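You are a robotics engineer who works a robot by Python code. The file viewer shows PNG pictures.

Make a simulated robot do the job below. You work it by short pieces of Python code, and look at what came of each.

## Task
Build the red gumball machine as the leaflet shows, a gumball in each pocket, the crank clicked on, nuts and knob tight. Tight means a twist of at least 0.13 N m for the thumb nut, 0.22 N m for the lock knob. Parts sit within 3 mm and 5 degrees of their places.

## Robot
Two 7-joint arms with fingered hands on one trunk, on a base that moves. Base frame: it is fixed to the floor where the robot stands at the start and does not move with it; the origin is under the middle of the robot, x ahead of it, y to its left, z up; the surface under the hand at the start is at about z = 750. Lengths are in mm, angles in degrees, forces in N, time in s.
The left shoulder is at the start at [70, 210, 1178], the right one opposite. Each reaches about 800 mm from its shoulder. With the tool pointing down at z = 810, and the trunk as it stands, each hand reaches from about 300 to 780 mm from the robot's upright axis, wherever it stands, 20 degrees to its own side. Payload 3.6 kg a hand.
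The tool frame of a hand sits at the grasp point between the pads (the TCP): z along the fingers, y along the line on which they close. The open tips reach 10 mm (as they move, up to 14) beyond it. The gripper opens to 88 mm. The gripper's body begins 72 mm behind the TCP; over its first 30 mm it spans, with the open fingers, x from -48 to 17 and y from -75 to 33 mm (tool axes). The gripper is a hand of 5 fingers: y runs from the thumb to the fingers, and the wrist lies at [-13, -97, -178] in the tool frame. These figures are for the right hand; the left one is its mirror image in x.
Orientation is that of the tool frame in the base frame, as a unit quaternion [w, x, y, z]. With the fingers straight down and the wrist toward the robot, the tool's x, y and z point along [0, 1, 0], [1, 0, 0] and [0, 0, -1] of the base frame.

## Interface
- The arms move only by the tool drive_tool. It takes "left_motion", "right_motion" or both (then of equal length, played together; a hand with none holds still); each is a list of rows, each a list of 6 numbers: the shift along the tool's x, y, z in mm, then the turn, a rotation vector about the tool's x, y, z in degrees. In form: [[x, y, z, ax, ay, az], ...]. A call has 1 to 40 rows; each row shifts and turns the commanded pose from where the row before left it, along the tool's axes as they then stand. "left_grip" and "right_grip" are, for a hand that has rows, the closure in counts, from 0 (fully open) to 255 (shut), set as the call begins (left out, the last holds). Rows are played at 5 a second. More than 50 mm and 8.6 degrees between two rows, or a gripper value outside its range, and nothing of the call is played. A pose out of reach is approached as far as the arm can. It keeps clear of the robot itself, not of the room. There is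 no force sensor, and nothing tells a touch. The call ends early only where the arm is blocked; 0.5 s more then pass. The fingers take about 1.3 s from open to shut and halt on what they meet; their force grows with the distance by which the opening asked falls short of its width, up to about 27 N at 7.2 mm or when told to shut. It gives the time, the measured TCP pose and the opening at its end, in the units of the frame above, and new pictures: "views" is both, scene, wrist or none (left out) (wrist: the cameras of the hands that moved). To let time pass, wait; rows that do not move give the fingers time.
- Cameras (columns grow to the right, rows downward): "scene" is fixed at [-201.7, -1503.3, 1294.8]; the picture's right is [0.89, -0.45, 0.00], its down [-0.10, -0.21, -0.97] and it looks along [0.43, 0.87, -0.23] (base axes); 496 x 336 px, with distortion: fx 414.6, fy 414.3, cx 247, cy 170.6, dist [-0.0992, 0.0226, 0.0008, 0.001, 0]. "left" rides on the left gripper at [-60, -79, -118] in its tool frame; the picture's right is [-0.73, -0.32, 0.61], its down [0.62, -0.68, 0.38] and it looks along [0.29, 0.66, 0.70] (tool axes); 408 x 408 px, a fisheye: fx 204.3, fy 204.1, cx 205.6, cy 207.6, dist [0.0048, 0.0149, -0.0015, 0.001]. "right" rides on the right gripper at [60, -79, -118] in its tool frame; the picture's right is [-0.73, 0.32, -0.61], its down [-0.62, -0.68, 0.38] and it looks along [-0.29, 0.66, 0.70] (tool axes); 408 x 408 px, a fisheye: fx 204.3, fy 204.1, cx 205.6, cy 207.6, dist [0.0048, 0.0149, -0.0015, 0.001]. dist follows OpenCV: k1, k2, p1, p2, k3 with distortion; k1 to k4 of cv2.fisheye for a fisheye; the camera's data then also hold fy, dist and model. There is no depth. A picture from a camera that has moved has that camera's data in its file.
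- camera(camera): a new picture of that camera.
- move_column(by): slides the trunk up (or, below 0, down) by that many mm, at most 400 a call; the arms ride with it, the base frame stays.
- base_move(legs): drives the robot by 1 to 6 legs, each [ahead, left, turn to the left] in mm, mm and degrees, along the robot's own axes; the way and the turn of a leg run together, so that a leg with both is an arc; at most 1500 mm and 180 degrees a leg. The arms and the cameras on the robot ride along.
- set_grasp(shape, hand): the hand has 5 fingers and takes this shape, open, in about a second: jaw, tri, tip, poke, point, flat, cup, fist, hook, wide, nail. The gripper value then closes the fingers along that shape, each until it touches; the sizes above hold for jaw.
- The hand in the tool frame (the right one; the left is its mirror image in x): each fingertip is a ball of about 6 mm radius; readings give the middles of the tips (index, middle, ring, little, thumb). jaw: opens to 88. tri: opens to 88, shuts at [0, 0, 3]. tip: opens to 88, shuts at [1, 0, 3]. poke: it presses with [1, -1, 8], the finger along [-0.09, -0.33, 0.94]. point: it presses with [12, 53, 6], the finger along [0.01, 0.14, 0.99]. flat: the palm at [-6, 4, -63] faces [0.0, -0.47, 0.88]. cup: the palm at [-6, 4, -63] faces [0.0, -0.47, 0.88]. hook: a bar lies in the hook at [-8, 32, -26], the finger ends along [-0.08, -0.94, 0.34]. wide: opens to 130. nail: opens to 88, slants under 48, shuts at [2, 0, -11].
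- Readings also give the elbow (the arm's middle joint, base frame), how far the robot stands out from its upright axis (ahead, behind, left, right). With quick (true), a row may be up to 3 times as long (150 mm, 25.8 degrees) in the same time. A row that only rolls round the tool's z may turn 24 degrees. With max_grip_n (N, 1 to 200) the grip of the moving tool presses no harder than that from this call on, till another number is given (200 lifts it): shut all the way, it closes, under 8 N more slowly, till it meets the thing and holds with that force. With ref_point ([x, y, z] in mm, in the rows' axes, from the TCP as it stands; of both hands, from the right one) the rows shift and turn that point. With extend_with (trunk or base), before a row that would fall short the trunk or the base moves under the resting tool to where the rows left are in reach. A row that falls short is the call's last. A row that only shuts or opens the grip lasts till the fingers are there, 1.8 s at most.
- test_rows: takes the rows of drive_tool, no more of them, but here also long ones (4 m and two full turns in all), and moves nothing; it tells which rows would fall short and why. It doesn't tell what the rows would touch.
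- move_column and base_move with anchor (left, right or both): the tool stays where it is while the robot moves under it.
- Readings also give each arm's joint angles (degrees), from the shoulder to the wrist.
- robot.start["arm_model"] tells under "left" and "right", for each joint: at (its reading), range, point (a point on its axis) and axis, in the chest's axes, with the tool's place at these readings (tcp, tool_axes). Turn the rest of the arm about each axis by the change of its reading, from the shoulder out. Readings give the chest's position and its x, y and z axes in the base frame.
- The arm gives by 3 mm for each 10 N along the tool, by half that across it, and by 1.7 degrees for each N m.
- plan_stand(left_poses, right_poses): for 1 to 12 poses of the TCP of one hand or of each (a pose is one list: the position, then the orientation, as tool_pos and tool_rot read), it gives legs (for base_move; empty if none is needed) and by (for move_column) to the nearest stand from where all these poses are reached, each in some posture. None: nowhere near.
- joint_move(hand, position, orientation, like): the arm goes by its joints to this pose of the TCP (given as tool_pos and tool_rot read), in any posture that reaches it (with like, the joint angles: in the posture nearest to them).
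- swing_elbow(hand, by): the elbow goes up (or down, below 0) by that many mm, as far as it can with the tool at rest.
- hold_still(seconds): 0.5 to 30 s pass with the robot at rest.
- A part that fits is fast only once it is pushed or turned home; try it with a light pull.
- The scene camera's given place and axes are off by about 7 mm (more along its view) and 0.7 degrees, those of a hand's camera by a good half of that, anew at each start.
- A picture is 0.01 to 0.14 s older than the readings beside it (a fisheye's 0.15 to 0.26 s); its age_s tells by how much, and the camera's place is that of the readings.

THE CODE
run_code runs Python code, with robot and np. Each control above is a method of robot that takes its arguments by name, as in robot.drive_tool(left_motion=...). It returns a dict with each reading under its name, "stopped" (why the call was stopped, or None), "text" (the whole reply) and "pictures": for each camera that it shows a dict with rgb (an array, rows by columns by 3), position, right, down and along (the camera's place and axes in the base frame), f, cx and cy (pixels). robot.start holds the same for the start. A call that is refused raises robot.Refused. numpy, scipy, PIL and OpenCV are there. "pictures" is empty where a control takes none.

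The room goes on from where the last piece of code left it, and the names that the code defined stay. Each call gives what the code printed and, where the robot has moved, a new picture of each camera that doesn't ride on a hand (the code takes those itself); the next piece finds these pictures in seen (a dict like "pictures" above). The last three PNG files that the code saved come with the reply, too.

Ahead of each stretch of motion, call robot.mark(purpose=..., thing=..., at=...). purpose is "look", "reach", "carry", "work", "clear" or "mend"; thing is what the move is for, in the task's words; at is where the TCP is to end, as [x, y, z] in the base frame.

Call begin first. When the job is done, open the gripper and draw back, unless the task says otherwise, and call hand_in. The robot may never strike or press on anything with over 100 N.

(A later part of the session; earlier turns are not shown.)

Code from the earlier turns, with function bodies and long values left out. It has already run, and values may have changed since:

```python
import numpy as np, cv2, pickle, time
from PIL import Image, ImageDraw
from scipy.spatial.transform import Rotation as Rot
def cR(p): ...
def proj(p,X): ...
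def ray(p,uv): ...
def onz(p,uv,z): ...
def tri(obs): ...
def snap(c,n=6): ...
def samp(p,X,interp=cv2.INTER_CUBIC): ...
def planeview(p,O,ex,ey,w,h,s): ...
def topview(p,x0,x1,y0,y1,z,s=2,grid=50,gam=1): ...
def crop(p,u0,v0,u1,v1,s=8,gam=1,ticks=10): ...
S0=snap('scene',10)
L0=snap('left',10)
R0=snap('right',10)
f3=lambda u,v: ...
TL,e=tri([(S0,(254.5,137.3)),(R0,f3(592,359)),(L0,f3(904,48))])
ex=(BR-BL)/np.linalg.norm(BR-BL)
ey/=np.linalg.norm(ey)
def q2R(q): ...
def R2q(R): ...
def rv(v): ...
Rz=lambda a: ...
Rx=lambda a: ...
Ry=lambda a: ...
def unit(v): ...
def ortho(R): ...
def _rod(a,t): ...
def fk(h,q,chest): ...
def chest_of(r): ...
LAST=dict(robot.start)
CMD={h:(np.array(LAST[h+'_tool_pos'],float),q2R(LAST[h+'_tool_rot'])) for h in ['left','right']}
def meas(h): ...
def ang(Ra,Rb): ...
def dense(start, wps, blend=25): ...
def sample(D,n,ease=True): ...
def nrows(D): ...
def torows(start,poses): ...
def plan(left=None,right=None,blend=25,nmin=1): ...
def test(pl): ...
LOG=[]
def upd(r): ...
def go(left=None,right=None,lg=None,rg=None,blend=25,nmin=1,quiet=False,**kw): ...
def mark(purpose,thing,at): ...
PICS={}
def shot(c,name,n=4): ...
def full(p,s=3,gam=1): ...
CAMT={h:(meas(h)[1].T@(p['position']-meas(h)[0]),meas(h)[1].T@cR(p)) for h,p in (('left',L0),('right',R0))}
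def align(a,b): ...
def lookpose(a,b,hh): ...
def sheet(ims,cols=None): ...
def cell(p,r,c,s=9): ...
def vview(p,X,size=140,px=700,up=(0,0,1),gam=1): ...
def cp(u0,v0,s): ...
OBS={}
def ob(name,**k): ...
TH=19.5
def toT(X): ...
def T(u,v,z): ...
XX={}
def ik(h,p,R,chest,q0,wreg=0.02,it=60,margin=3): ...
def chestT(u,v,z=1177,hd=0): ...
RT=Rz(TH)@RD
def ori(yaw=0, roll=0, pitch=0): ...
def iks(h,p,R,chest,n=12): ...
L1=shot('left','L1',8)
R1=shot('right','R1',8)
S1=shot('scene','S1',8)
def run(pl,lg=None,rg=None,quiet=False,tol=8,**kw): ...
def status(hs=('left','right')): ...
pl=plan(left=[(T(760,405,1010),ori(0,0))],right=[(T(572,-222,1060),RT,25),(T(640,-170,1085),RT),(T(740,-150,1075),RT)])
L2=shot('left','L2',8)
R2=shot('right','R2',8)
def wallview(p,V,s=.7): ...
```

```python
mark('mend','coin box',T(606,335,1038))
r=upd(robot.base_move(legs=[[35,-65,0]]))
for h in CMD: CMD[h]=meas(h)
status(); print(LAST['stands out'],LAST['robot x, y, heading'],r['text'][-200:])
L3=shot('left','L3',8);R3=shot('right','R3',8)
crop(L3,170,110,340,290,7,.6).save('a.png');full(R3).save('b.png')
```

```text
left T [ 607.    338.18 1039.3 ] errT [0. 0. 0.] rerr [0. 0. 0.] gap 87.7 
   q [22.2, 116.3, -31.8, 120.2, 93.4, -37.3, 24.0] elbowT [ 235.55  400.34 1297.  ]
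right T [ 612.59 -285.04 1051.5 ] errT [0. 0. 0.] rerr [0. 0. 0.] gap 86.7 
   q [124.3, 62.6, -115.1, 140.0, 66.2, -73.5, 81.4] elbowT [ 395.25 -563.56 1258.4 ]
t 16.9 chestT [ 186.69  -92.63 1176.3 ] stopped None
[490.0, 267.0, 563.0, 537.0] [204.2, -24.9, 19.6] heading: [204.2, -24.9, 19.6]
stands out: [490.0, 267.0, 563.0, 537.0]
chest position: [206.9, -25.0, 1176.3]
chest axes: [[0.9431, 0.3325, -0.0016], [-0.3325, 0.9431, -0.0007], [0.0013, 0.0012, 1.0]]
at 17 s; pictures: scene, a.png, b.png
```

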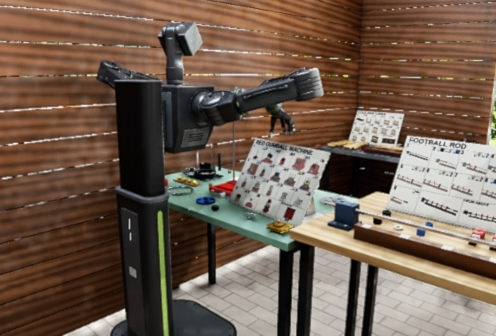

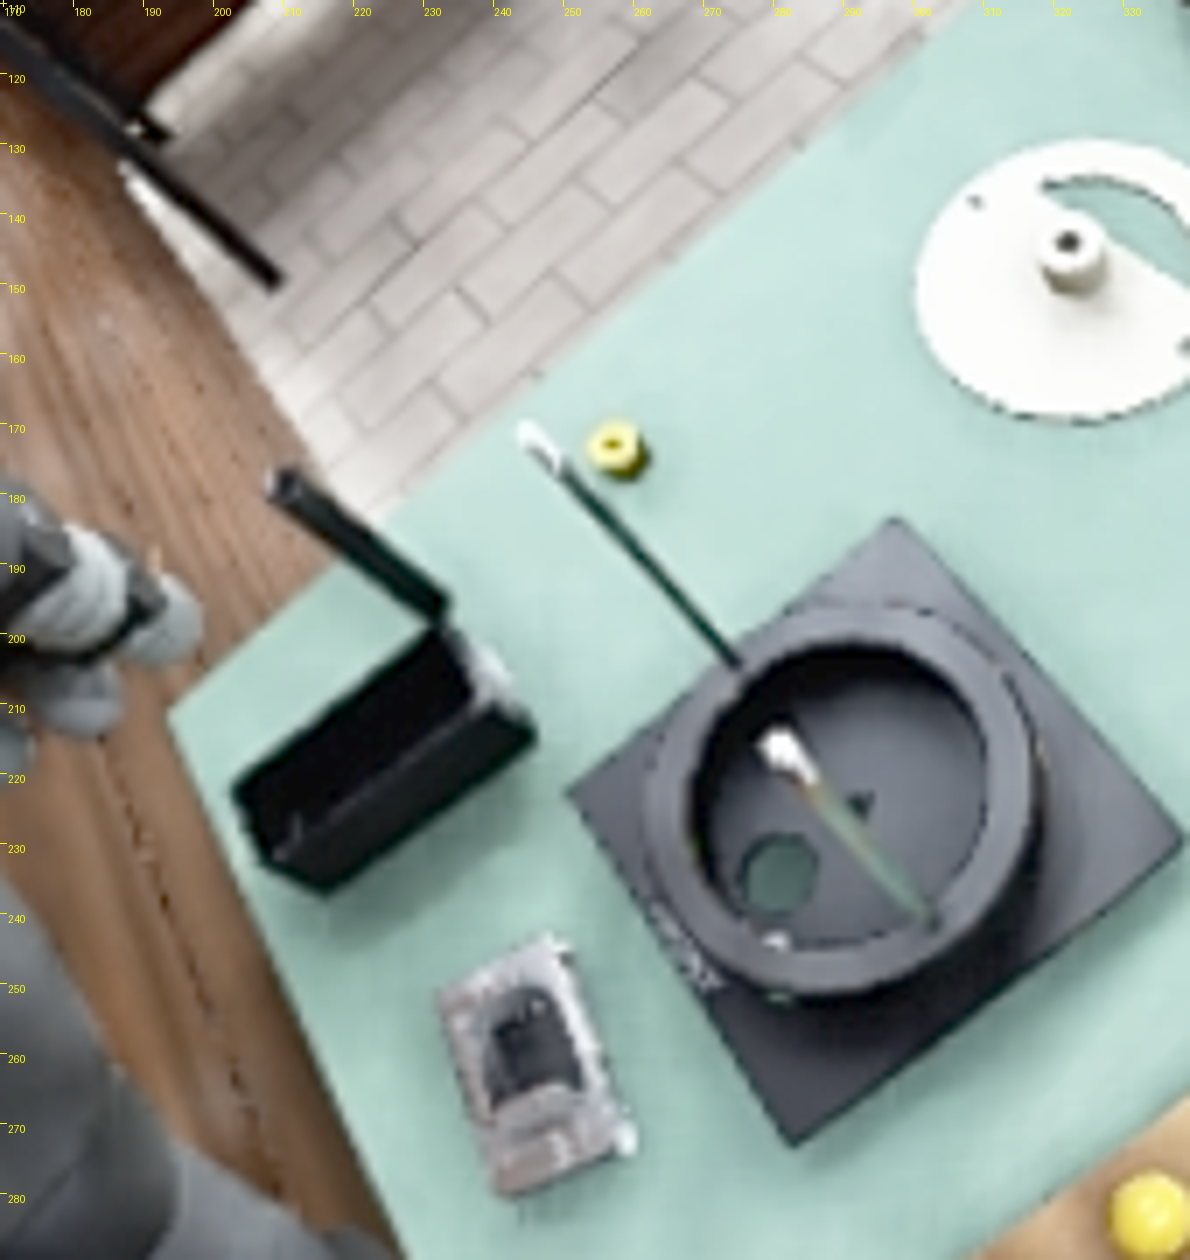

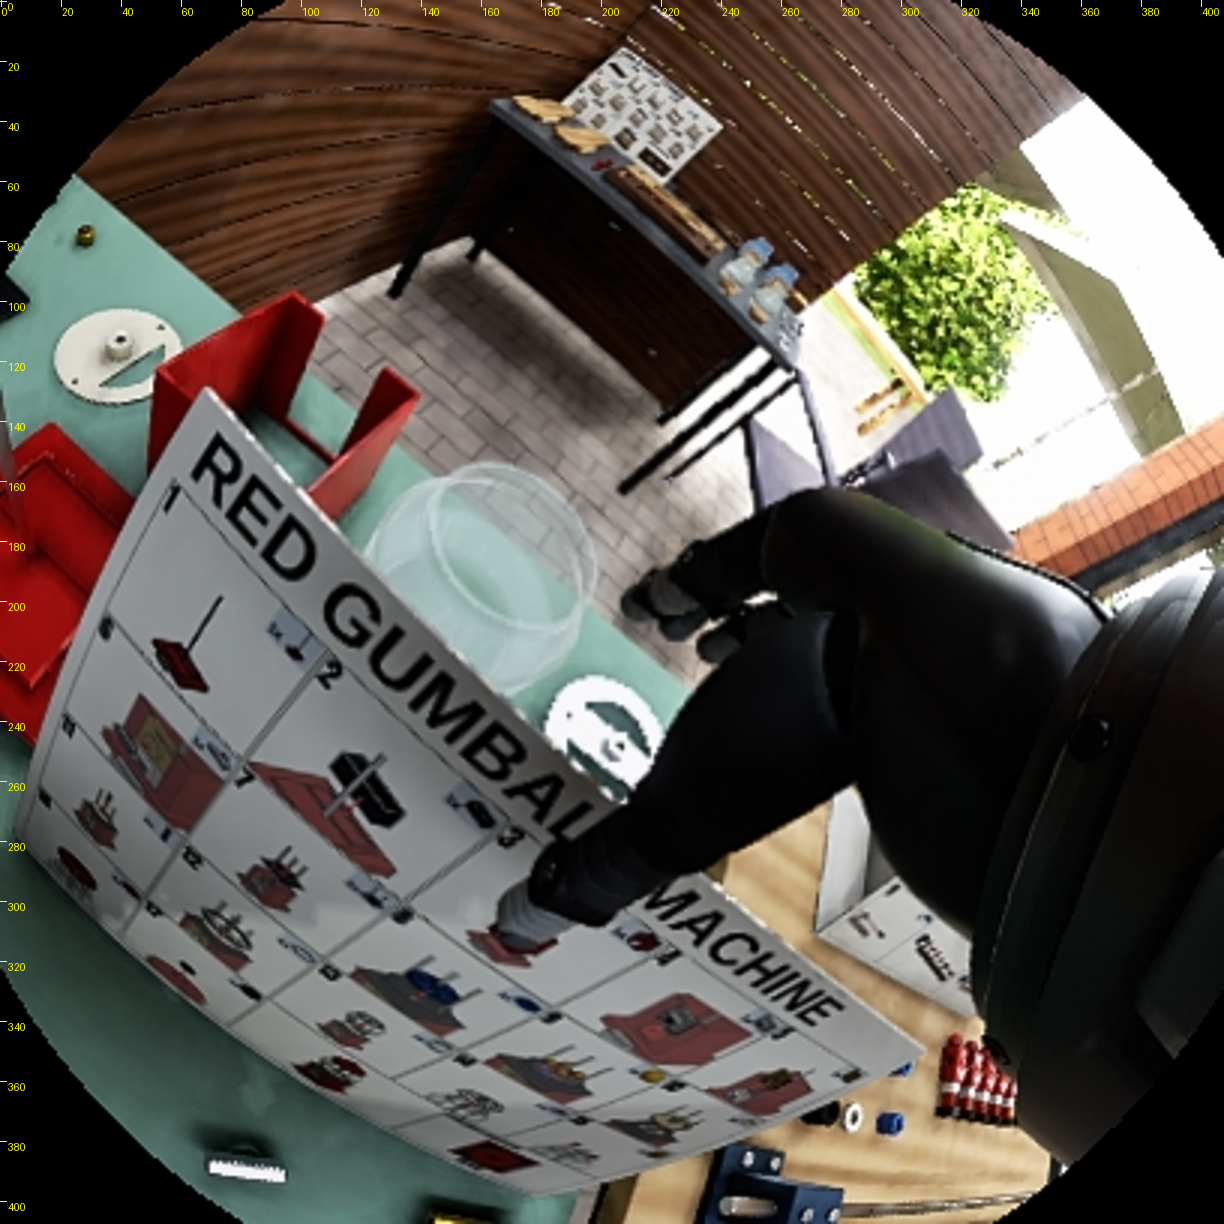

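```python
for l in LOG[:4]: print(l['left_tool_pos'],l['left_tool_rot'],l['chest position'],l['robot x, y, heading'])
for n,p in PICS.items():
    if 'tool' in p:
        t,R=p['tool']; print(n,R.T@(p['position']-t),np.degrees(Rot.from_matrix(CAMT[p['cam']][1].T@R.T@cR(p)).as_rotvec()))
def tipov(p,s=6):
    im=crop(p,150,170,270,340,s,.6); d=ImageDraw.Draw(im); t,R=p['tool']
    for q in p['tips']:
        X=t+R@np.array(q); uv=(proj(p,X)-[150,170]+.5)*s; rr=6/np.linalg.norm(X-p['position'])*204*s
        d.ellipse([uv[0]-rr,uv[1]-rr,uv[0]+rr,uv[1]+rr],outline=(255,0,0))
    return im
sheet([tipov(L1),tipov(R1),tipov(PICS['lf2'])]).save('a.png')
```

```text
[368.2, 432.9, 1045.5] [0.0, 0.707, 0.707, -0.001] [2.7, 0.4, 1174.9] [-1.2, -1.1, -0.1]
[368.9, 432.9, 1046.5] [0.0, 0.707, 0.707, -0.001] [1.6, -0.5, 1176.5] [-1.2, -1.1, -0.1]
[368.9, 432.7, 1046.4] [0.0, 0.707, 0.707, -0.001] [1.6, -0.7, 1176.5] [-1.2, -1.1, -0.1]
[369.0, 433.0, 1046.4] [0.0, 0.707, 0.707, -0.001] [1.2, -0.4, 1176.6] [-1.2, -1.1, -0.1]
L0 [ -60.5  -78.1 -118.5] [-0.  0.  0.]
R0 [  61.17  -80.07 -117.9 ] [0. 0. 0.]
lf0 [  61.69  -79.47 -118.21] [-0.02  0.12 -0.03]
lf1 [  58.11  -80.13 -117.17] [-0.03 -0.09  0.04]
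lf2 [  60.06  -81.17 -117.02] [-0.05  0.18  0.09]
L1 [ -61.3   -77.15 -116.79] [-0.15 -0.12  0.01]
R1 [  60.38  -80.43 -118.27] [0.17 0.06 0.05]
L2 [ -58.75  -79.6  -119.42] [-0.05 -0.   -0.13]
R2 [  60.42  -79.44 -118.18] [0.06 0.07 0.  ]
L3 [ -58.86  -78.65 -116.52] [-0.14 -0.16  0.09]
R3 [  61.95  -81.19 -117.35] [-0.04  0.05  0.06]
at 17 s; pictures: none, as the robot has not moved
```

```python
sheet([tipov(L1,5),tipov(R1,5),tipov(PICS['lf2'],5)]).save('a.png')
```

```text
at 17 s; pictures: a.png
```

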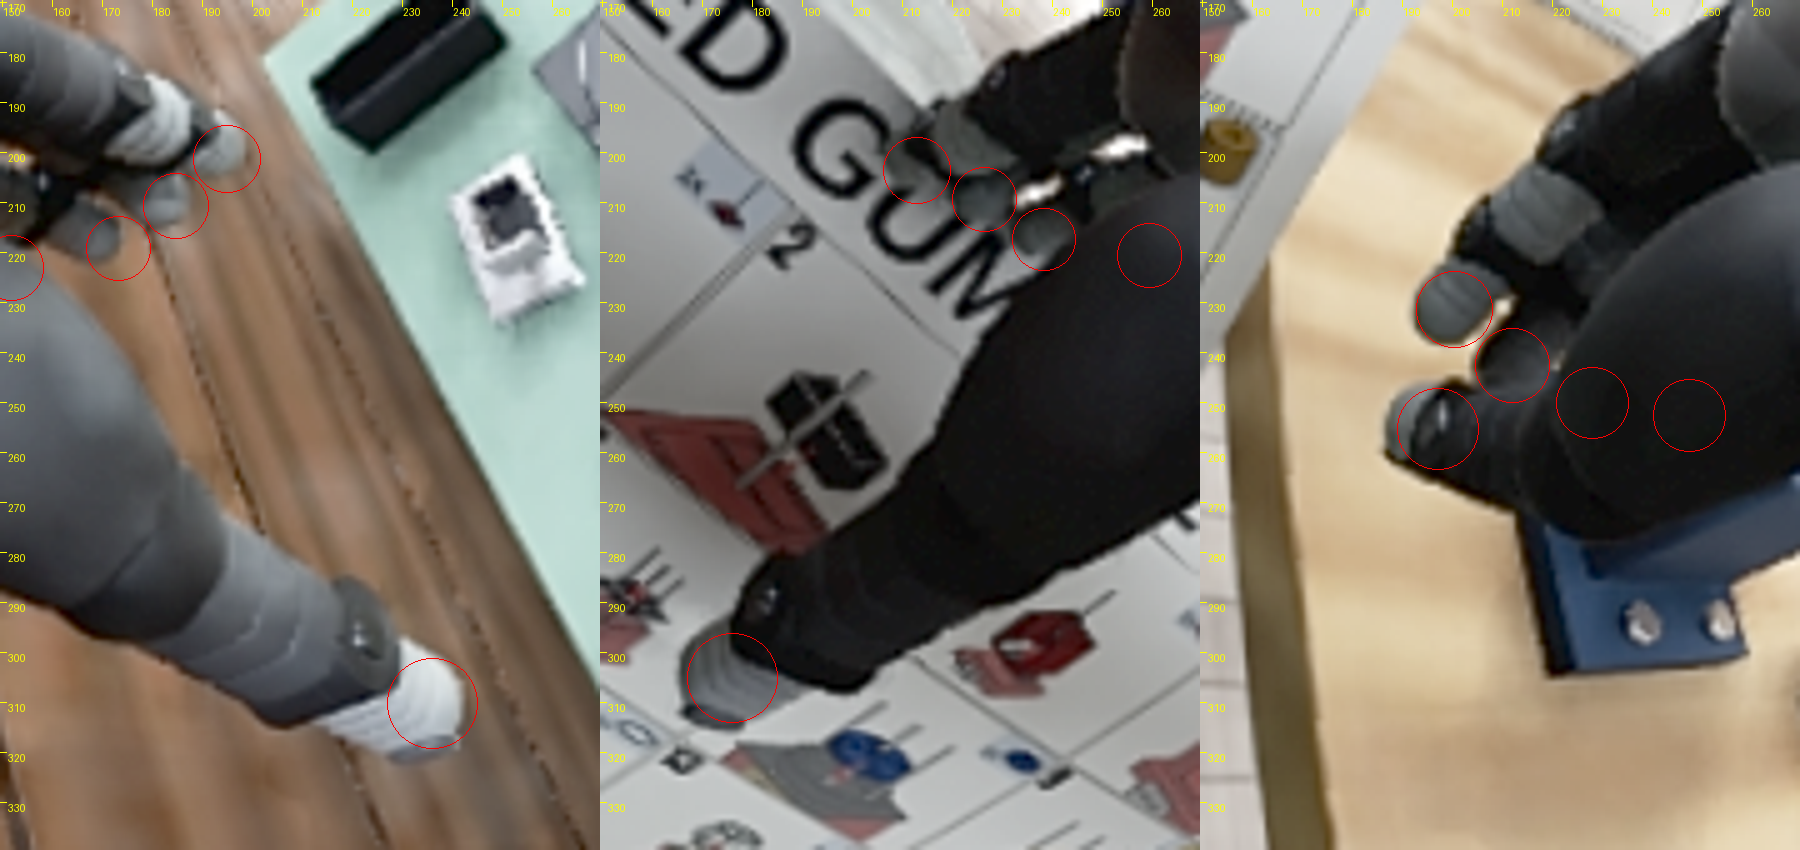

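```python
from scipy.sparse import lil_matrix
MOUNT={}
for h in ('left','right'):
    ps=[p for p in PICS.values() if p.get('cam')==h]
    MOUNT[h]=(np.mean([p['tool'][1].T@(p['position']-p['tool'][0]) for p in ps],0),ortho(np.mean([p['tool'][1].T@cR(p) for p in ps],0)))
CORR={'left':np.zeros(6),'right':np.zeros(6),'scene':np.zeros(6)}
def prep(p):
    if 'raw' not in p:
        p['raw']=(np.array(p['position'],float),cR(p)); p['d']=np.zeros(6)
        if p['cam']!='scene':
            m=MOUNT[p['cam']]; R2=p['raw'][1]@m[1].T; R=ortho(R2+p['tool'][1]); t2=p['raw'][0]-R@m[0]
            p['tool0']=((t2+p['tool'][0])/2,R)
def campose(p,corr,d):
    if p['cam']=='scene': return p['raw'][0]+corr[:3],p['raw'][1]@rv(corr[3:])
    t,R=p['tool0']; t=t+d[:3]; R=rv(d[3:])@R; m=MOUNT[p['cam']]
    return t+R@(m[0]+corr[:3]),R@m[1]@rv(corr[3:])
def setpose(p):
    prep(p); t,R=campose(p,CORR[p['cam']],p['d']); p['position']=t; p['right'],p['down'],p['along']=R[:,0],R[:,1],R[:,2]
    if p['cam']!='scene': p['toolb']=(p['tool0'][0]+p['d'][:3],rv(p['d'][3:])@p['tool0'][1])
for p in PICS.values(): setpose(p)
_shot=shot
def shot(c,name,n=4):
    p=_shot(c,name,n); setpose(p); return p
yy,xx=np.mgrid[:408,:408]
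def handmask(h):
    m=np.zeros((408,408),np.uint8)
    cv2.fillPoly(m,[np.array([(408,180),(365,195),(275,155),(245,165),(200,190),(160,295),(165,322),(215,315),(280,275),(315,320),(345,408),(408,408)])],1)
    if h=='left': m=m[:,::-1].copy()
    m[np.hypot(xx-205.6,yy-207.6)>236]=1; m[:3]=1;m[-3:]=1;m[:,:3]=1;m[:,-3:]=1
    return m
HM={h:handmask(h) for h in ('left','right')}
def patch(p,X,e1,e2,half,res):
    n=int(round(half/res)); g=np.arange(-n,n+1)*res; u,v=np.meshgrid(g,g)
    W=X+u[...,None]*e1+v[...,None]*e2
    if (W[n,n]-p['position'])@p['along']<=0: return None
    uv=proj(p,W); H,Wd=p['rgb'].shape[:2]
    if uv[...,0].min()<1 or uv[...,1].min()<1 or uv[...,0].max()>Wd-2 or uv[...,1].max()>H-2: return None
    if p['cam']!='scene' and HM[p['cam']][uv[...,1].astype(int),uv[...,0].astype(int)].mean()>0.02: return None
    J=np.stack([uv[n,n+1]-uv[n,n],uv[n+1,n]-uv[n,n]],1)/res; sv=np.linalg.svd(J)[1]
    g=cv2.cvtColor(p['rgb'],cv2.COLOR_RGB2GRAY).astype(np.float32)
    return cv2.remap(g,uv[...,0].astype(np.float32),uv[...,1].astype(np.float32),cv2.INTER_CUBIC),sv
def track(name,X,e1,e2,half,search,pics,thr=.85,minpx=4):
    res=half/14; got={}
    for n in pics:
        r=patch(PICS[n],X,e1,e2,half+search,res)
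        if r is not None and r[1][1]*half>minpx: got[n]=r
    if len(got)<2: return 0
    ref=max(got,key=lambda n:got[n][1][1]); A=got[ref][0]; c=A.shape[0]//2; o={ref:proj(PICS[ref],X)}
    for n,(B,sv) in got.items():
        if n==ref: continue
        sg=0.6*np.sqrt(max(1/sv[1]**2-1/got[ref][1][1]**2,0))/res
        A2=cv2.GaussianBlur(A,(0,0),np.hypot(sg,.7))[c-14:c+15,c-14:c+15]
        gx,gy=np.gradient(A2); ev=np.linalg.eigvalsh(np.cov(gx.ravel(),gy.ravel()))
        if A2.std()<3 or ev[0]<.12*ev[1]: continue
        M=cv2.matchTemplate(cv2.GaussianBlur(B,(0,0),.7),A2,cv2.TM_CCOEFF_NORMED); j,i=np.unravel_index(M.argmax(),M.shape)
        if M[j,i]<thr or min(i,j)<1 or max(i,j)>M.shape[0]-2: continue
        gx_=np.array([M[j,i+1]-M[j,i-1],M[j+1,i]-M[j-1,i]])/2; hxy=(M[j+1,i+1]+M[j-1,i-1]-M[j+1,i-1]-M[j-1,i+1])/4
        dd=-np.linalg.solve([[M[j,i+1]+M[j,i-1]-2*M[j,i],hxy],[hxy,M[j+1,i]+M[j-1,i]-2*M[j,i]]],gx_)
        if np.abs(dd).max()>1: continue
        m=M.shape[0]//2; o[n]=proj(PICS[n],X+res*((i+dd[0]-m)*e1+(j+dd[1]-m)*e2))
    if len(o)>=2: OBS[name]=o; XX[name]=np.array(X,float); return len(o)
    return 0
TIPOBS=[('L1',0,(192.3,199.3)),('L1',1,(181.2,208.5)),('L1',2,(168.5,216.2)),('R1',0,(212.2,202.7)),('R1',1,(225.3,207.4)),('R1',2,(238,215.4)),('lf2',0,(199.2,230.8)),('lf2',1,(211.2,241.5))]
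SIG={}
def fastproj(p,t,R,X):
    q=dict(p); q['position']=t; q['right'],q['down'],q['along']=R[:,0],R[:,1],R[:,2]; return proj(q,X)
def BA(verbose=True,iters=6,names=None):
    keys=[k for k,o in OBS.items() if len(o)>=2 and (names is None or k in names)]
    for k in keys:
        if k not in XX: XX[k]=tri([(PICS[n],uv) for n,uv in OBS[k].items()])[0]
    pn=sorted({n for k in keys for n in OBS[k]}|{t[0] for t in TIPOBS}); hn=[n for n in pn if PICS[n]['cam']!='scene']
    ci={'left':0,'right':6,'scene':12}; pi={n:18+6*i for i,n in enumerate(hn)}; nc=18+6*len(hn); N=nc+3*len(keys)
    by={n:[i for i,k in enumerate(keys) if n in OBS[k]] for n in pn}
    import scipy.sparse as sp, scipy.sparse.linalg as spl
    X=np.array([XX[k] for k in keys]); X0=X.copy()
    for it in range(iters):
        rows=[];cols=[];vals=[];rs=[];r0=0;errs={}
        def add(J,cidx,r0):
            m,k=J.shape; rows.append(np.repeat(np.arange(r0,r0+m),k)); cols.append(np.broadcast_to(cidx,(m,k)).ravel()); vals.append(J.ravel())
        for n in pn:
            p=PICS[n]; I=by[n]; c=CORR[p['cam']]; d=p['d']
            if not I: continue
            uv=np.array([OBS[keys[i]][n] for i in I]); t,R=campose(p,c,d); f0=fastproj(p,t,R,X[I]); e=f0-uv
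            sg=np.array([SIG.get(keys[i],.3 if '#' in keys[i] else .5) for i in I]); en=np.linalg.norm(e,axis=1); errs[n]=en
            w=np.repeat(1/sg/np.sqrt(1+(en/sg/2)**2),2)
            Jc=np.stack([(fastproj(p,*campose(p,c+.01*np.eye(6)[a],d),X[I])-f0).ravel()/.01 for a in range(6)],1); add(Jc*w[:,None],ci[p['cam']]+np.arange(6),r0)
            if n in pi:
                Jd=np.stack([(fastproj(p,*campose(p,c,d+.01*np.eye(6)[a]),X[I])-f0).ravel()/.01 for a in range(6)],1); add(Jd*w[:,None],pi[n]+np.arange(6),r0)
            Jx=np.stack([(fastproj(p,t,R,X[I]+.01*np.eye(3)[a])-f0).ravel()/.01 for a in range(3)],1); add(Jx*w[:,None],nc+3*np.repeat(I,2)[:,None]+np.arange(3),r0)
            rs.append(e.ravel()*w); r0+=2*len(I)
        for n,i,uv in TIPOBS:
            p=PICS[n]; c=CORR[p['cam']]; Xt=p['tool0'][0]+p['tool0'][1]@np.array(p['tips'][i]); f=lambda c:fastproj(p,*campose(p,c,np.zeros(6)),Xt)
            add(np.stack([(f(c+.01*np.eye(6)[a])-f(c))/.01 for a in range(6)],1)/1.0,ci[p['cam']]+np.arange(6),r0); rs.append((f(c)-uv)/1.0); r0+=2
        for h in ci:
            s=np.array([7,7,7,.7,.7,.7]) if h=='scene' else np.array([3,3,3,.4,.4,.4]); add(np.diag(1/s),ci[h]+np.arange(6),r0); rs.append(CORR[h]/s); r0+=6
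        for n in hn:
            s=np.array([.8,.8,.8,.08,.08,.08]); add(np.diag(1/s),pi[n]+np.arange(6),r0); rs.append(PICS[n]['d']/s); r0+=6
        add(np.full((3*len(keys),1),1/100.),(nc+np.arange(3*len(keys)))[:,None],r0); rs.append((X-X0).ravel()/100); r0+=3*len(keys)
        J=sp.csr_matrix((np.concatenate(vals),(np.concatenate(rows),np.concatenate(cols))),shape=(r0,N)); r=np.concatenate(rs)
        H=(J.T@J).tocsc(); lu=spl.splu(H); dx=-lu.solve(J.T@r)
        for h in ci: CORR[h]=CORR[h]+dx[ci[h]:ci[h]+6]
        for n in hn: PICS[n]['d']=PICS[n]['d']+dx[pi[n]:pi[n]+6]
        X=X+dx[nc:].reshape(-1,3)
    for k,x in zip(keys,X): XX[k]=x
    for p in PICS.values(): setpose(p)
    if verbose:
        sd=np.sqrt(np.diag(lu.solve(np.eye(N,18))[:18]))
        for h in ci: print(h,CORR[h],'+-',sd[ci[h]:ci[h]+6])
        for n in pn[-verbose:] if verbose is not True else pn:
            if n in errs: print(n,len(errs[n]),'med %.2f'%np.median(errs[n]),PICS[n]['d'])
eu,ev_,ez=T(1,0,0),T(0,1,0),np.array([0,0,1.])
def trackall(pics,leaf=True):
    n=0
    if leaf:
        for a in range(25,400,32):
            for b in range(20,285,32): n+=track(f'#leaf{a}_{b}',LO+a*ex+b*ey,ex,ey,16,9,pics)
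    for u in range(1100,2700,130):
        for v in range(-900,500,130): n+=track(f'#floor{u}_{v}',T(u,v,0),eu,ev_,110,45,pics,.8)
    for u in range(400,2600,120):
        for z in range(300,1600,120): n+=track(f'#wall{u}_{z}',T(u,532,z),eu,ez,60,18,[k for k in pics if PICS[k]['cam']=='left'],.88,7)
    return n
LO=TL+5*ey
pics=[k for k in PICS if k!='S1']
print(trackall(pics),len(OBS)); BA()
```

```text
222 75
left [-1.73  1.31  6.32 -0.26 -0.28 -0.12] +- [1.04 1.14 1.15 0.17 0.16 0.11]
right [-0.95 -2.21 -1.75  0.07 -0.06  0.05] +- [0.94 1.1  1.24 0.15 0.15 0.13]
scene [-0.27  0.28  0.43  0.3  -0.23  0.  ] +- [6.95 6.94 6.91 0.26 0.2  0.62]
L0 37 med 0.23 [-0.09  0.8  -0.22  0.04 -0.03  0.08]
L1 26 med 0.27 [-0.01 -0.24 -0.02  0.   -0.03 -0.05]
L2 35 med 0.18 [-0.14  0.07 -0.12 -0.02  0.03  0.06]
L3 29 med 0.18 [ 0.03 -0.09 -0.03 -0.01  0.03 -0.06]
R0 39 med 0.25 [1.19 0.21 0.95 0.02 0.06 0.01]
R1 19 med 0.33 [-0.21 -0.62 -0.25 -0.03 -0.11 -0.24]
R2 19 med 0.32 [-0.67  0.81 -0.58  0.03  0.27  0.32]
R3 39 med 0.24 [-0.75 -0.55  0.    0.03 -0.18 -0.05]
S0 2 med 0.07 [0. 0. 0. 0. 0. 0.]
lf0 12 med 0.17 [ 0.73 -0.4   0.3  -0.02 -0.03 -0.05]
lf1 2 med 1.58 [0.1  0.13 0.39 0.02 0.   0.02]
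lf2 3 med 0.05 [-0.18 -0.15 -0.42 -0.03 -0.   -0.01]
at 17 s; pictures: none, as the robot has not moved
```

```python
def refit_leaf():
    global LO,ex,ey
    Pn=np.array([XX[k] for k in OBS if k.startswith('#leaf') and len(OBS[k])>=3]); c=Pn.mean(0); n=np.linalg.svd(Pn-c)[2][2]
    ex=unit(ex-n*(ex@n)); ey=unit(ey-n*(ey@n)); ey=unit(ey-ex*(ey@ex)); LO=LO-n*((LO-c)@n); print(len(Pn),np.std((Pn-c)@n),toT(LO),toT(n))
refit_leaf()
def blob(p,X,rad,kind):
    uv=proj(p,X); r=rad/np.linalg.norm(X-p['position'])*p['f']
    if not(r+2<uv[0]<405-r and r+2<uv[1]<405-r) or HM[p['cam']][int(uv[1]),int(uv[0])]: return None
    a=p['rgb'].astype(np.float32)
    if kind=='yellow': w=np.clip(((a[...,1]-a[...,2])/(a[...,1]+20)-.33)/.15,0,1)*(a[...,0]<1.18*a[...,1])
    for i in range(6):
        m=np.hypot(xx-uv[0],yy-uv[1])<r
        if kind=='dark':
            g=a.mean(2); lo=g[m].min(); hi=np.percentile(g[m],75); w=np.clip((hi-g)/(hi-lo+1e-3)-.25,0,1)
        if (w*m).sum()<.3: return None
        uv=np.array([(w*m*xx).sum(),(w*m*yy).sum()])/(w*m).sum()
    return uv
hp=[k for k in PICS if PICS[k]['cam']!='scene']
for k in list(OBS):
    if '#' not in k and k not in('wh_hole','wh_h1','wh_h2'): SIG[k]=1.0
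XX['nut1']=np.array([520.6,324.5,770.6]); XX['lidhole']=onz(L1,f3(1044,925),795)
def addblobs(pl):
    for k,rad,skip in (('wh_hole',7,()),('wh_h1',6,()),('wh_h2',6,()),('nut1',5.5,('R1','R2','R3')),('lidhole',8,('R0','R1','R2','R3'))):
        for n in pl:
            if n in skip or n.startswith('lf'): continue
            uv=blob(PICS[n],XX[k],rad,'dark')
            if uv is not None: OBS.setdefault(k,{})[n]=uv
addblobs(hp)
for i,q in enumerate([(958,719),(1005,679),(1050,638),(1093,598)]):
    X=onz(L1,f3(*q),775); XX[f'ball{i}']=X
    for n in ['L0','L1','L2','L3']:
        uv=blob(PICS[n],X,17,'yellow')
        if uv is not None: OBS.setdefault(f'ball{i}',{})[n]=uv
for k in [k for k in OBS if '#' in k]: del OBS[k]
print(trackall(pics)); BA(False); refit_leaf()
for k in [k for k in OBS if '#' in k]: del OBS[k]
print(trackall(pics)); BA()
def rep(pref=None):
    for k,o in OBS.items():
        if '#' not in k and (pref is None or k.startswith(pref)) and k in XX: print(k,toT(XX[k]),{n:round(float(np.linalg.norm(proj(PICS[n],XX[k])-uv)),1) for n,uv in o.items()})
rep()
```

```text
4 0.5459424960256095 [ 636.24 -126.36 1009.05] [ 0.86 -0.08 -0.51]
383
32 0.33947226214131065 [ 634.34 -126.11 1010.17] [ 0.86 -0.11 -0.5 ]
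417
left [-0.73  1.83  6.62 -0.21 -0.08 -0.04] +- [0.86 0.99 0.96 0.14 0.12 0.09]
right [ 0.27 -2.7  -3.02 -0.17  0.01  0.07] +- [0.7  0.94 1.01 0.1  0.12 0.1 ]
scene [0. 0. 0. 0. 0. 0.] +- [7.  7.  7.  0.7 0.7 0.7]
L0 51 med 0.28 [ 0.4   0.57  0.39  0.02 -0.04  0.07]
L1 36 med 0.27 [-1.   -0.78 -0.24  0.   -0.04 -0.04]
L2 42 med 0.19 [ 0.38  0.99 -0.5  -0.01  0.05  0.02]
L3 41 med 0.16 [-0.4  -0.18 -0.25 -0.01  0.04 -0.03]
R0 51 med 0.20 [2.17 0.18 1.05 0.01 0.03 0.  ]
R1 70 med 0.13 [-0.35 -1.    0.42 -0.   -0.09 -0.16]
R2 25 med 0.54 [-0.69  1.01 -0.59  0.06  0.33  0.36]
R3 100 med 0.15 [-1.34 -0.79  0.58 -0.03 -0.17  0.06]
lf0 37 med 0.06 [ 1.62 -0.15 -0.32  0.01 -0.05 -0.23]
lf1 32 med 0.06 [ 0.02  0.54 -0.03  0.02 -0.04 -0.04]
lf2 15 med 0.08 [-0.78 -0.38 -0.54 -0.03 -0.    0.  ]
base_BL [700.24  77.3  776.56] {'R0': 0.1, 'L0': 0.1}
base_FL [536.45  73.77 770.78] {'R0': 0.5, 'L0': 0.5}
base_FR [539.38 -91.55 774.82] {'R0': 0.5, 'L0': 0.5}
base_BR [704.83 -87.63 778.19] {'R0': 0.4, 'L0': 0.4}
plat_FL [559.74  51.31 784.91] {'R0': 0.3, 'L0': 0.3}
plat_FR [563.5  -67.13 784.36] {'R0': 0.1, 'L0': 0.1}
plat_BL [679.12  53.68 782.08] {'R0': 0.1, 'L0': 0.1}
body_NL [730.98  -7.6  873.6 ] {'R0': 0.0, 'L0': 0.1}
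body_NR [ 740.92 -141.3   870.71] {'R0': 0.2, 'L0': 0.2}
body_FL [859.34  -6.31 876.19] {'R0': 0.4, 'L0': 0.5}
body_FR [ 867.78 -137.53  873.77] {'R0': 0.3, 'L0': 0.3}
slot_L [861.91 -39.14 872.95] {'R0': 0.6, 'L0': 0.7}
slot_R [ 860.89 -101.43  875.02] {'R0': 0.0, 'L0': 0.0}
body_NLb [729.17  -9.45 752.89] {'R0': 0.1, 'L0': 0.1}
wh_hole [797.74 114.54 770.68] {'R0': 0.3, 'L0': 0.3, 'L1': 0.3, 'R1': 0.4, 'L2': 0.3, 'R2': 5.9, 'L3': 0.2, 'R3': 0.6}
wh_h1 [847.78 117.23 754.95] {'R0': 0.5, 'L0': 0.6, 'L1': 0.4, 'R1': 0.4, 'L2': 0.4, 'R2': 4.1, 'L3': 0.1, 'R3': 0.7}
wh_h2 [747.41 112.46 757.01] {'R0': 0.1, 'L0': 0.3, 'L1': 0.3, 'R1': 3.5, 'L2': 0.2, 'R2': 7.5, 'L3': 0.2, 'R3': 1.0}
nut2 [859.85 272.25 762.06] {'R0': 0.2, 'L0': 0.2}
deckc [769.   220.68 762.02] {'R0': 0.3, 'L0': 0.3}
rodfoot [621.13  -6.92 786.01] {'R0': 0.5, 'L0': 0.5}
nut1 [601.33 135.2  766.67] {'L0': 0.2, 'R0': 0.1, 'L1': 0.1, 'L2': 0.2, 'L3': 0.1}
lidhole [422.03 348.11 795.4 ] {'L0': 0.2, 'L1': 0.1, 'L2': 0.2, 'L3': 0.3}
ball0 [555.73 322.08 777.09] {'L0': 0.1, 'L1': 0.1, 'L2': 0.4, 'L3': 0.2}
ball1 [556.39 282.67 774.64] {'L0': 0.0, 'L1': 0.2, 'L2': 0.3, 'L3': 0.1}
ball2 [557.96 243.45 771.29] {'L0': 0.1, 'L1': 0.3, 'L2': 0.2, 'L3': 0.2}
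ball3 [557.59 202.75 772.95] {'L0': 0.7, 'L1': 0.3, 'L2': 0.2, 'L3': 0.3}
at 17 s; pictures: none, as the robot has not moved
```

```python
def prep(p):
    if 'raw' not in p:
        p['raw']=(np.array(p['position'],float),cR(p)); p['d']=np.zeros(6)
    if 'tool0' not in p and p['cam']!='scene':
        m=MOUNT[p['cam']]; R2=p['raw'][1]@m[1].T; t2=p['raw'][0]-R2@m[0]
        if np.linalg.norm(t2-p['tool'][0])>4 or ang(R2,p['tool'][1])>.45: p['tool0']=(t2,R2); print(p['name'],'camera pose only')
        else:
            R=ortho(R2+p['tool'][1]); p['tool0']=((p['raw'][0]-R@m[0]+p['tool'][0])/2,R)
for o in OBS.values(): o.pop('R2',None)
OBS['wh_h2'].pop('R1')
BA(1)
c=cp(170,110,7)
A=toT(onz(L3,c(323,897),752));B=toT(onz(L3,c(540,740),752));print(A,B,np.degrees(np.arctan2((B-A)[0],-(B-A)[1])))
for z in (785,790,795,800): print(z,toT(onz(L3,np.array([c(232,793),c(440,620),c(488,690),c(272,858)]),z)).ravel())
Rbox=ori(0,-8,-6)
pl=plan(left=[(T(700,400,1030),ori(0,-4,-3)),(T(800,425,1005),Rbox)],right=[(T(650,-240,1110),RT),(T(770,-140,1140),RT)]); test(pl)
```

```text
left [-0.55  1.97  6.46 -0.26  0.02 -0.05] +- [0.86 0.99 0.97 0.14 0.12 0.09]
right [ 0.68 -2.95 -3.36 -0.23  0.08  0.06] +- [0.71 0.94 1.01 0.1  0.12 0.1 ]
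scene [0. 0. 0. 0. 0. 0.] +- [7.  7.  7.  0.7 0.7 0.7]
lf2 15 med 0.08 [-0.95 -0.34 -0.48 -0.04 -0.01  0.  ]
[798.98 453.39 752.  ] [794.26 356.95 752.  ] -2.8048290941201484
785 [835.64 453.84 785.   835.27 357.14 785.   799.95 356.04 785.   802.18 449.94 785.  ]
790 [831.46 451.44 790.   831.1  356.07 790.   796.26 354.98 790.   798.46 447.6  790.  ]
795 [827.29 449.04 795.   826.93 355.   795.   792.57 353.93 795.   794.74 445.25 795.  ]
800 [823.11 446.65 800.   822.76 353.93 800.   788.89 352.87 800.   791.03 442.91 800.  ]
8 rows: every row is in reach
left fingertips at the last pose, as now bent (base frame): [[660.0, 679.0, 1009.0], [656.0, 692.0, 1006.0], [651.0, 705.0, 1007.0], [643.0, 718.0, 1021.0], [566.0, 649.0, 999.0]]
right fingertips at the last pose, as now bent (base frame): [[813.0, 146.0, 1136.0], [821.0, 134.0, 1136.0], [826.0, 121.0, 1139.0], [828.0, 108.0, 1155.0], [724.0, 110.0, 1138.0]]
at 17 s; pictures: scene
```

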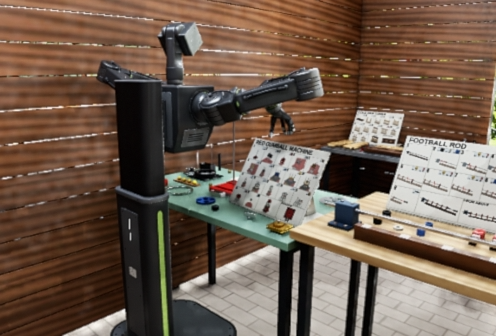

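```python
mark('reach','coin box',T(800,418,895))
go(left=[(T(700,385,1030),ori(0,-3,-3),28),(T(800,418,1005),Rbox,20)],right=[(T(650,-240,1110),RT),(T(770,-140,1140),RT)],lg=60)
print(LAST['stands out'])
L4=shot('left','L4');R4=shot('right','R4')
def column(by,anchor=None):
    z0=LAST['chest position'][2]
    r=upd(robot.move_column(by=by,**({'anchor':anchor} if anchor else {})))
    for h in CMD: CMD[h]=meas(h)
    status(); 
    if r['stopped']: print(r['text'])
column(-110); print(LAST['stands out'])
L5=shot('left','L5');R5=shot('right','R5')
full(L5,3,.7).save('a.png');full(R5).save('b.png')
```

```text
left T [ 801.04  418.19 1003.7 ] errT [ 1.04  0.19 -1.3 ] rerr [ 0.3   0.39 -0.25] gap 69.6 
   q [-60.7, 117.6, 38.8, 62.3, 134.9, -34.9, -19.3] elbowT [ 404.91  376.53 1231.7 ]
right T [ 769.   -138.44 1140.4 ] errT [-1.    1.56  0.4 ] rerr [-0.03 -0.16 -0.03] gap 86.7 
   q [124.6, 21.7, -111.5, 90.5, 87.1, -67.6, 69.9] elbowT [ 506.13 -393.63 1337.3 ]
t 20.4 chestT [ 189.37  -92.84 1176.  ] stopped None
[671.0, 267.0, 598.0, 369.0]
left T [799.25 415.54 896.8 ] errT [0. 0. 0.] rerr [0. 0. 0.] gap 69.6 
   q [-60.1, 117.9, 37.7, 62.2, 135.9, -34.8, -19.8] elbowT [ 406.03  378.79 1127.  ]
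right T [ 768.53 -137.95 1030.9 ] errT [0. 0. 0.] rerr [0. 0. 0.] gap 86.7 
   q [124.8, 21.6, -111.6, 90.3, 87.3, -67.5, 69.8] elbowT [ 505.49 -394.25 1226.4 ]
t 22.4 chestT [ 188.75  -92.51 1066.2 ] stopped None
[671.0, 267.0, 598.0, 368.0]
at 22 s; pictures: scene, a.png, b.png
```

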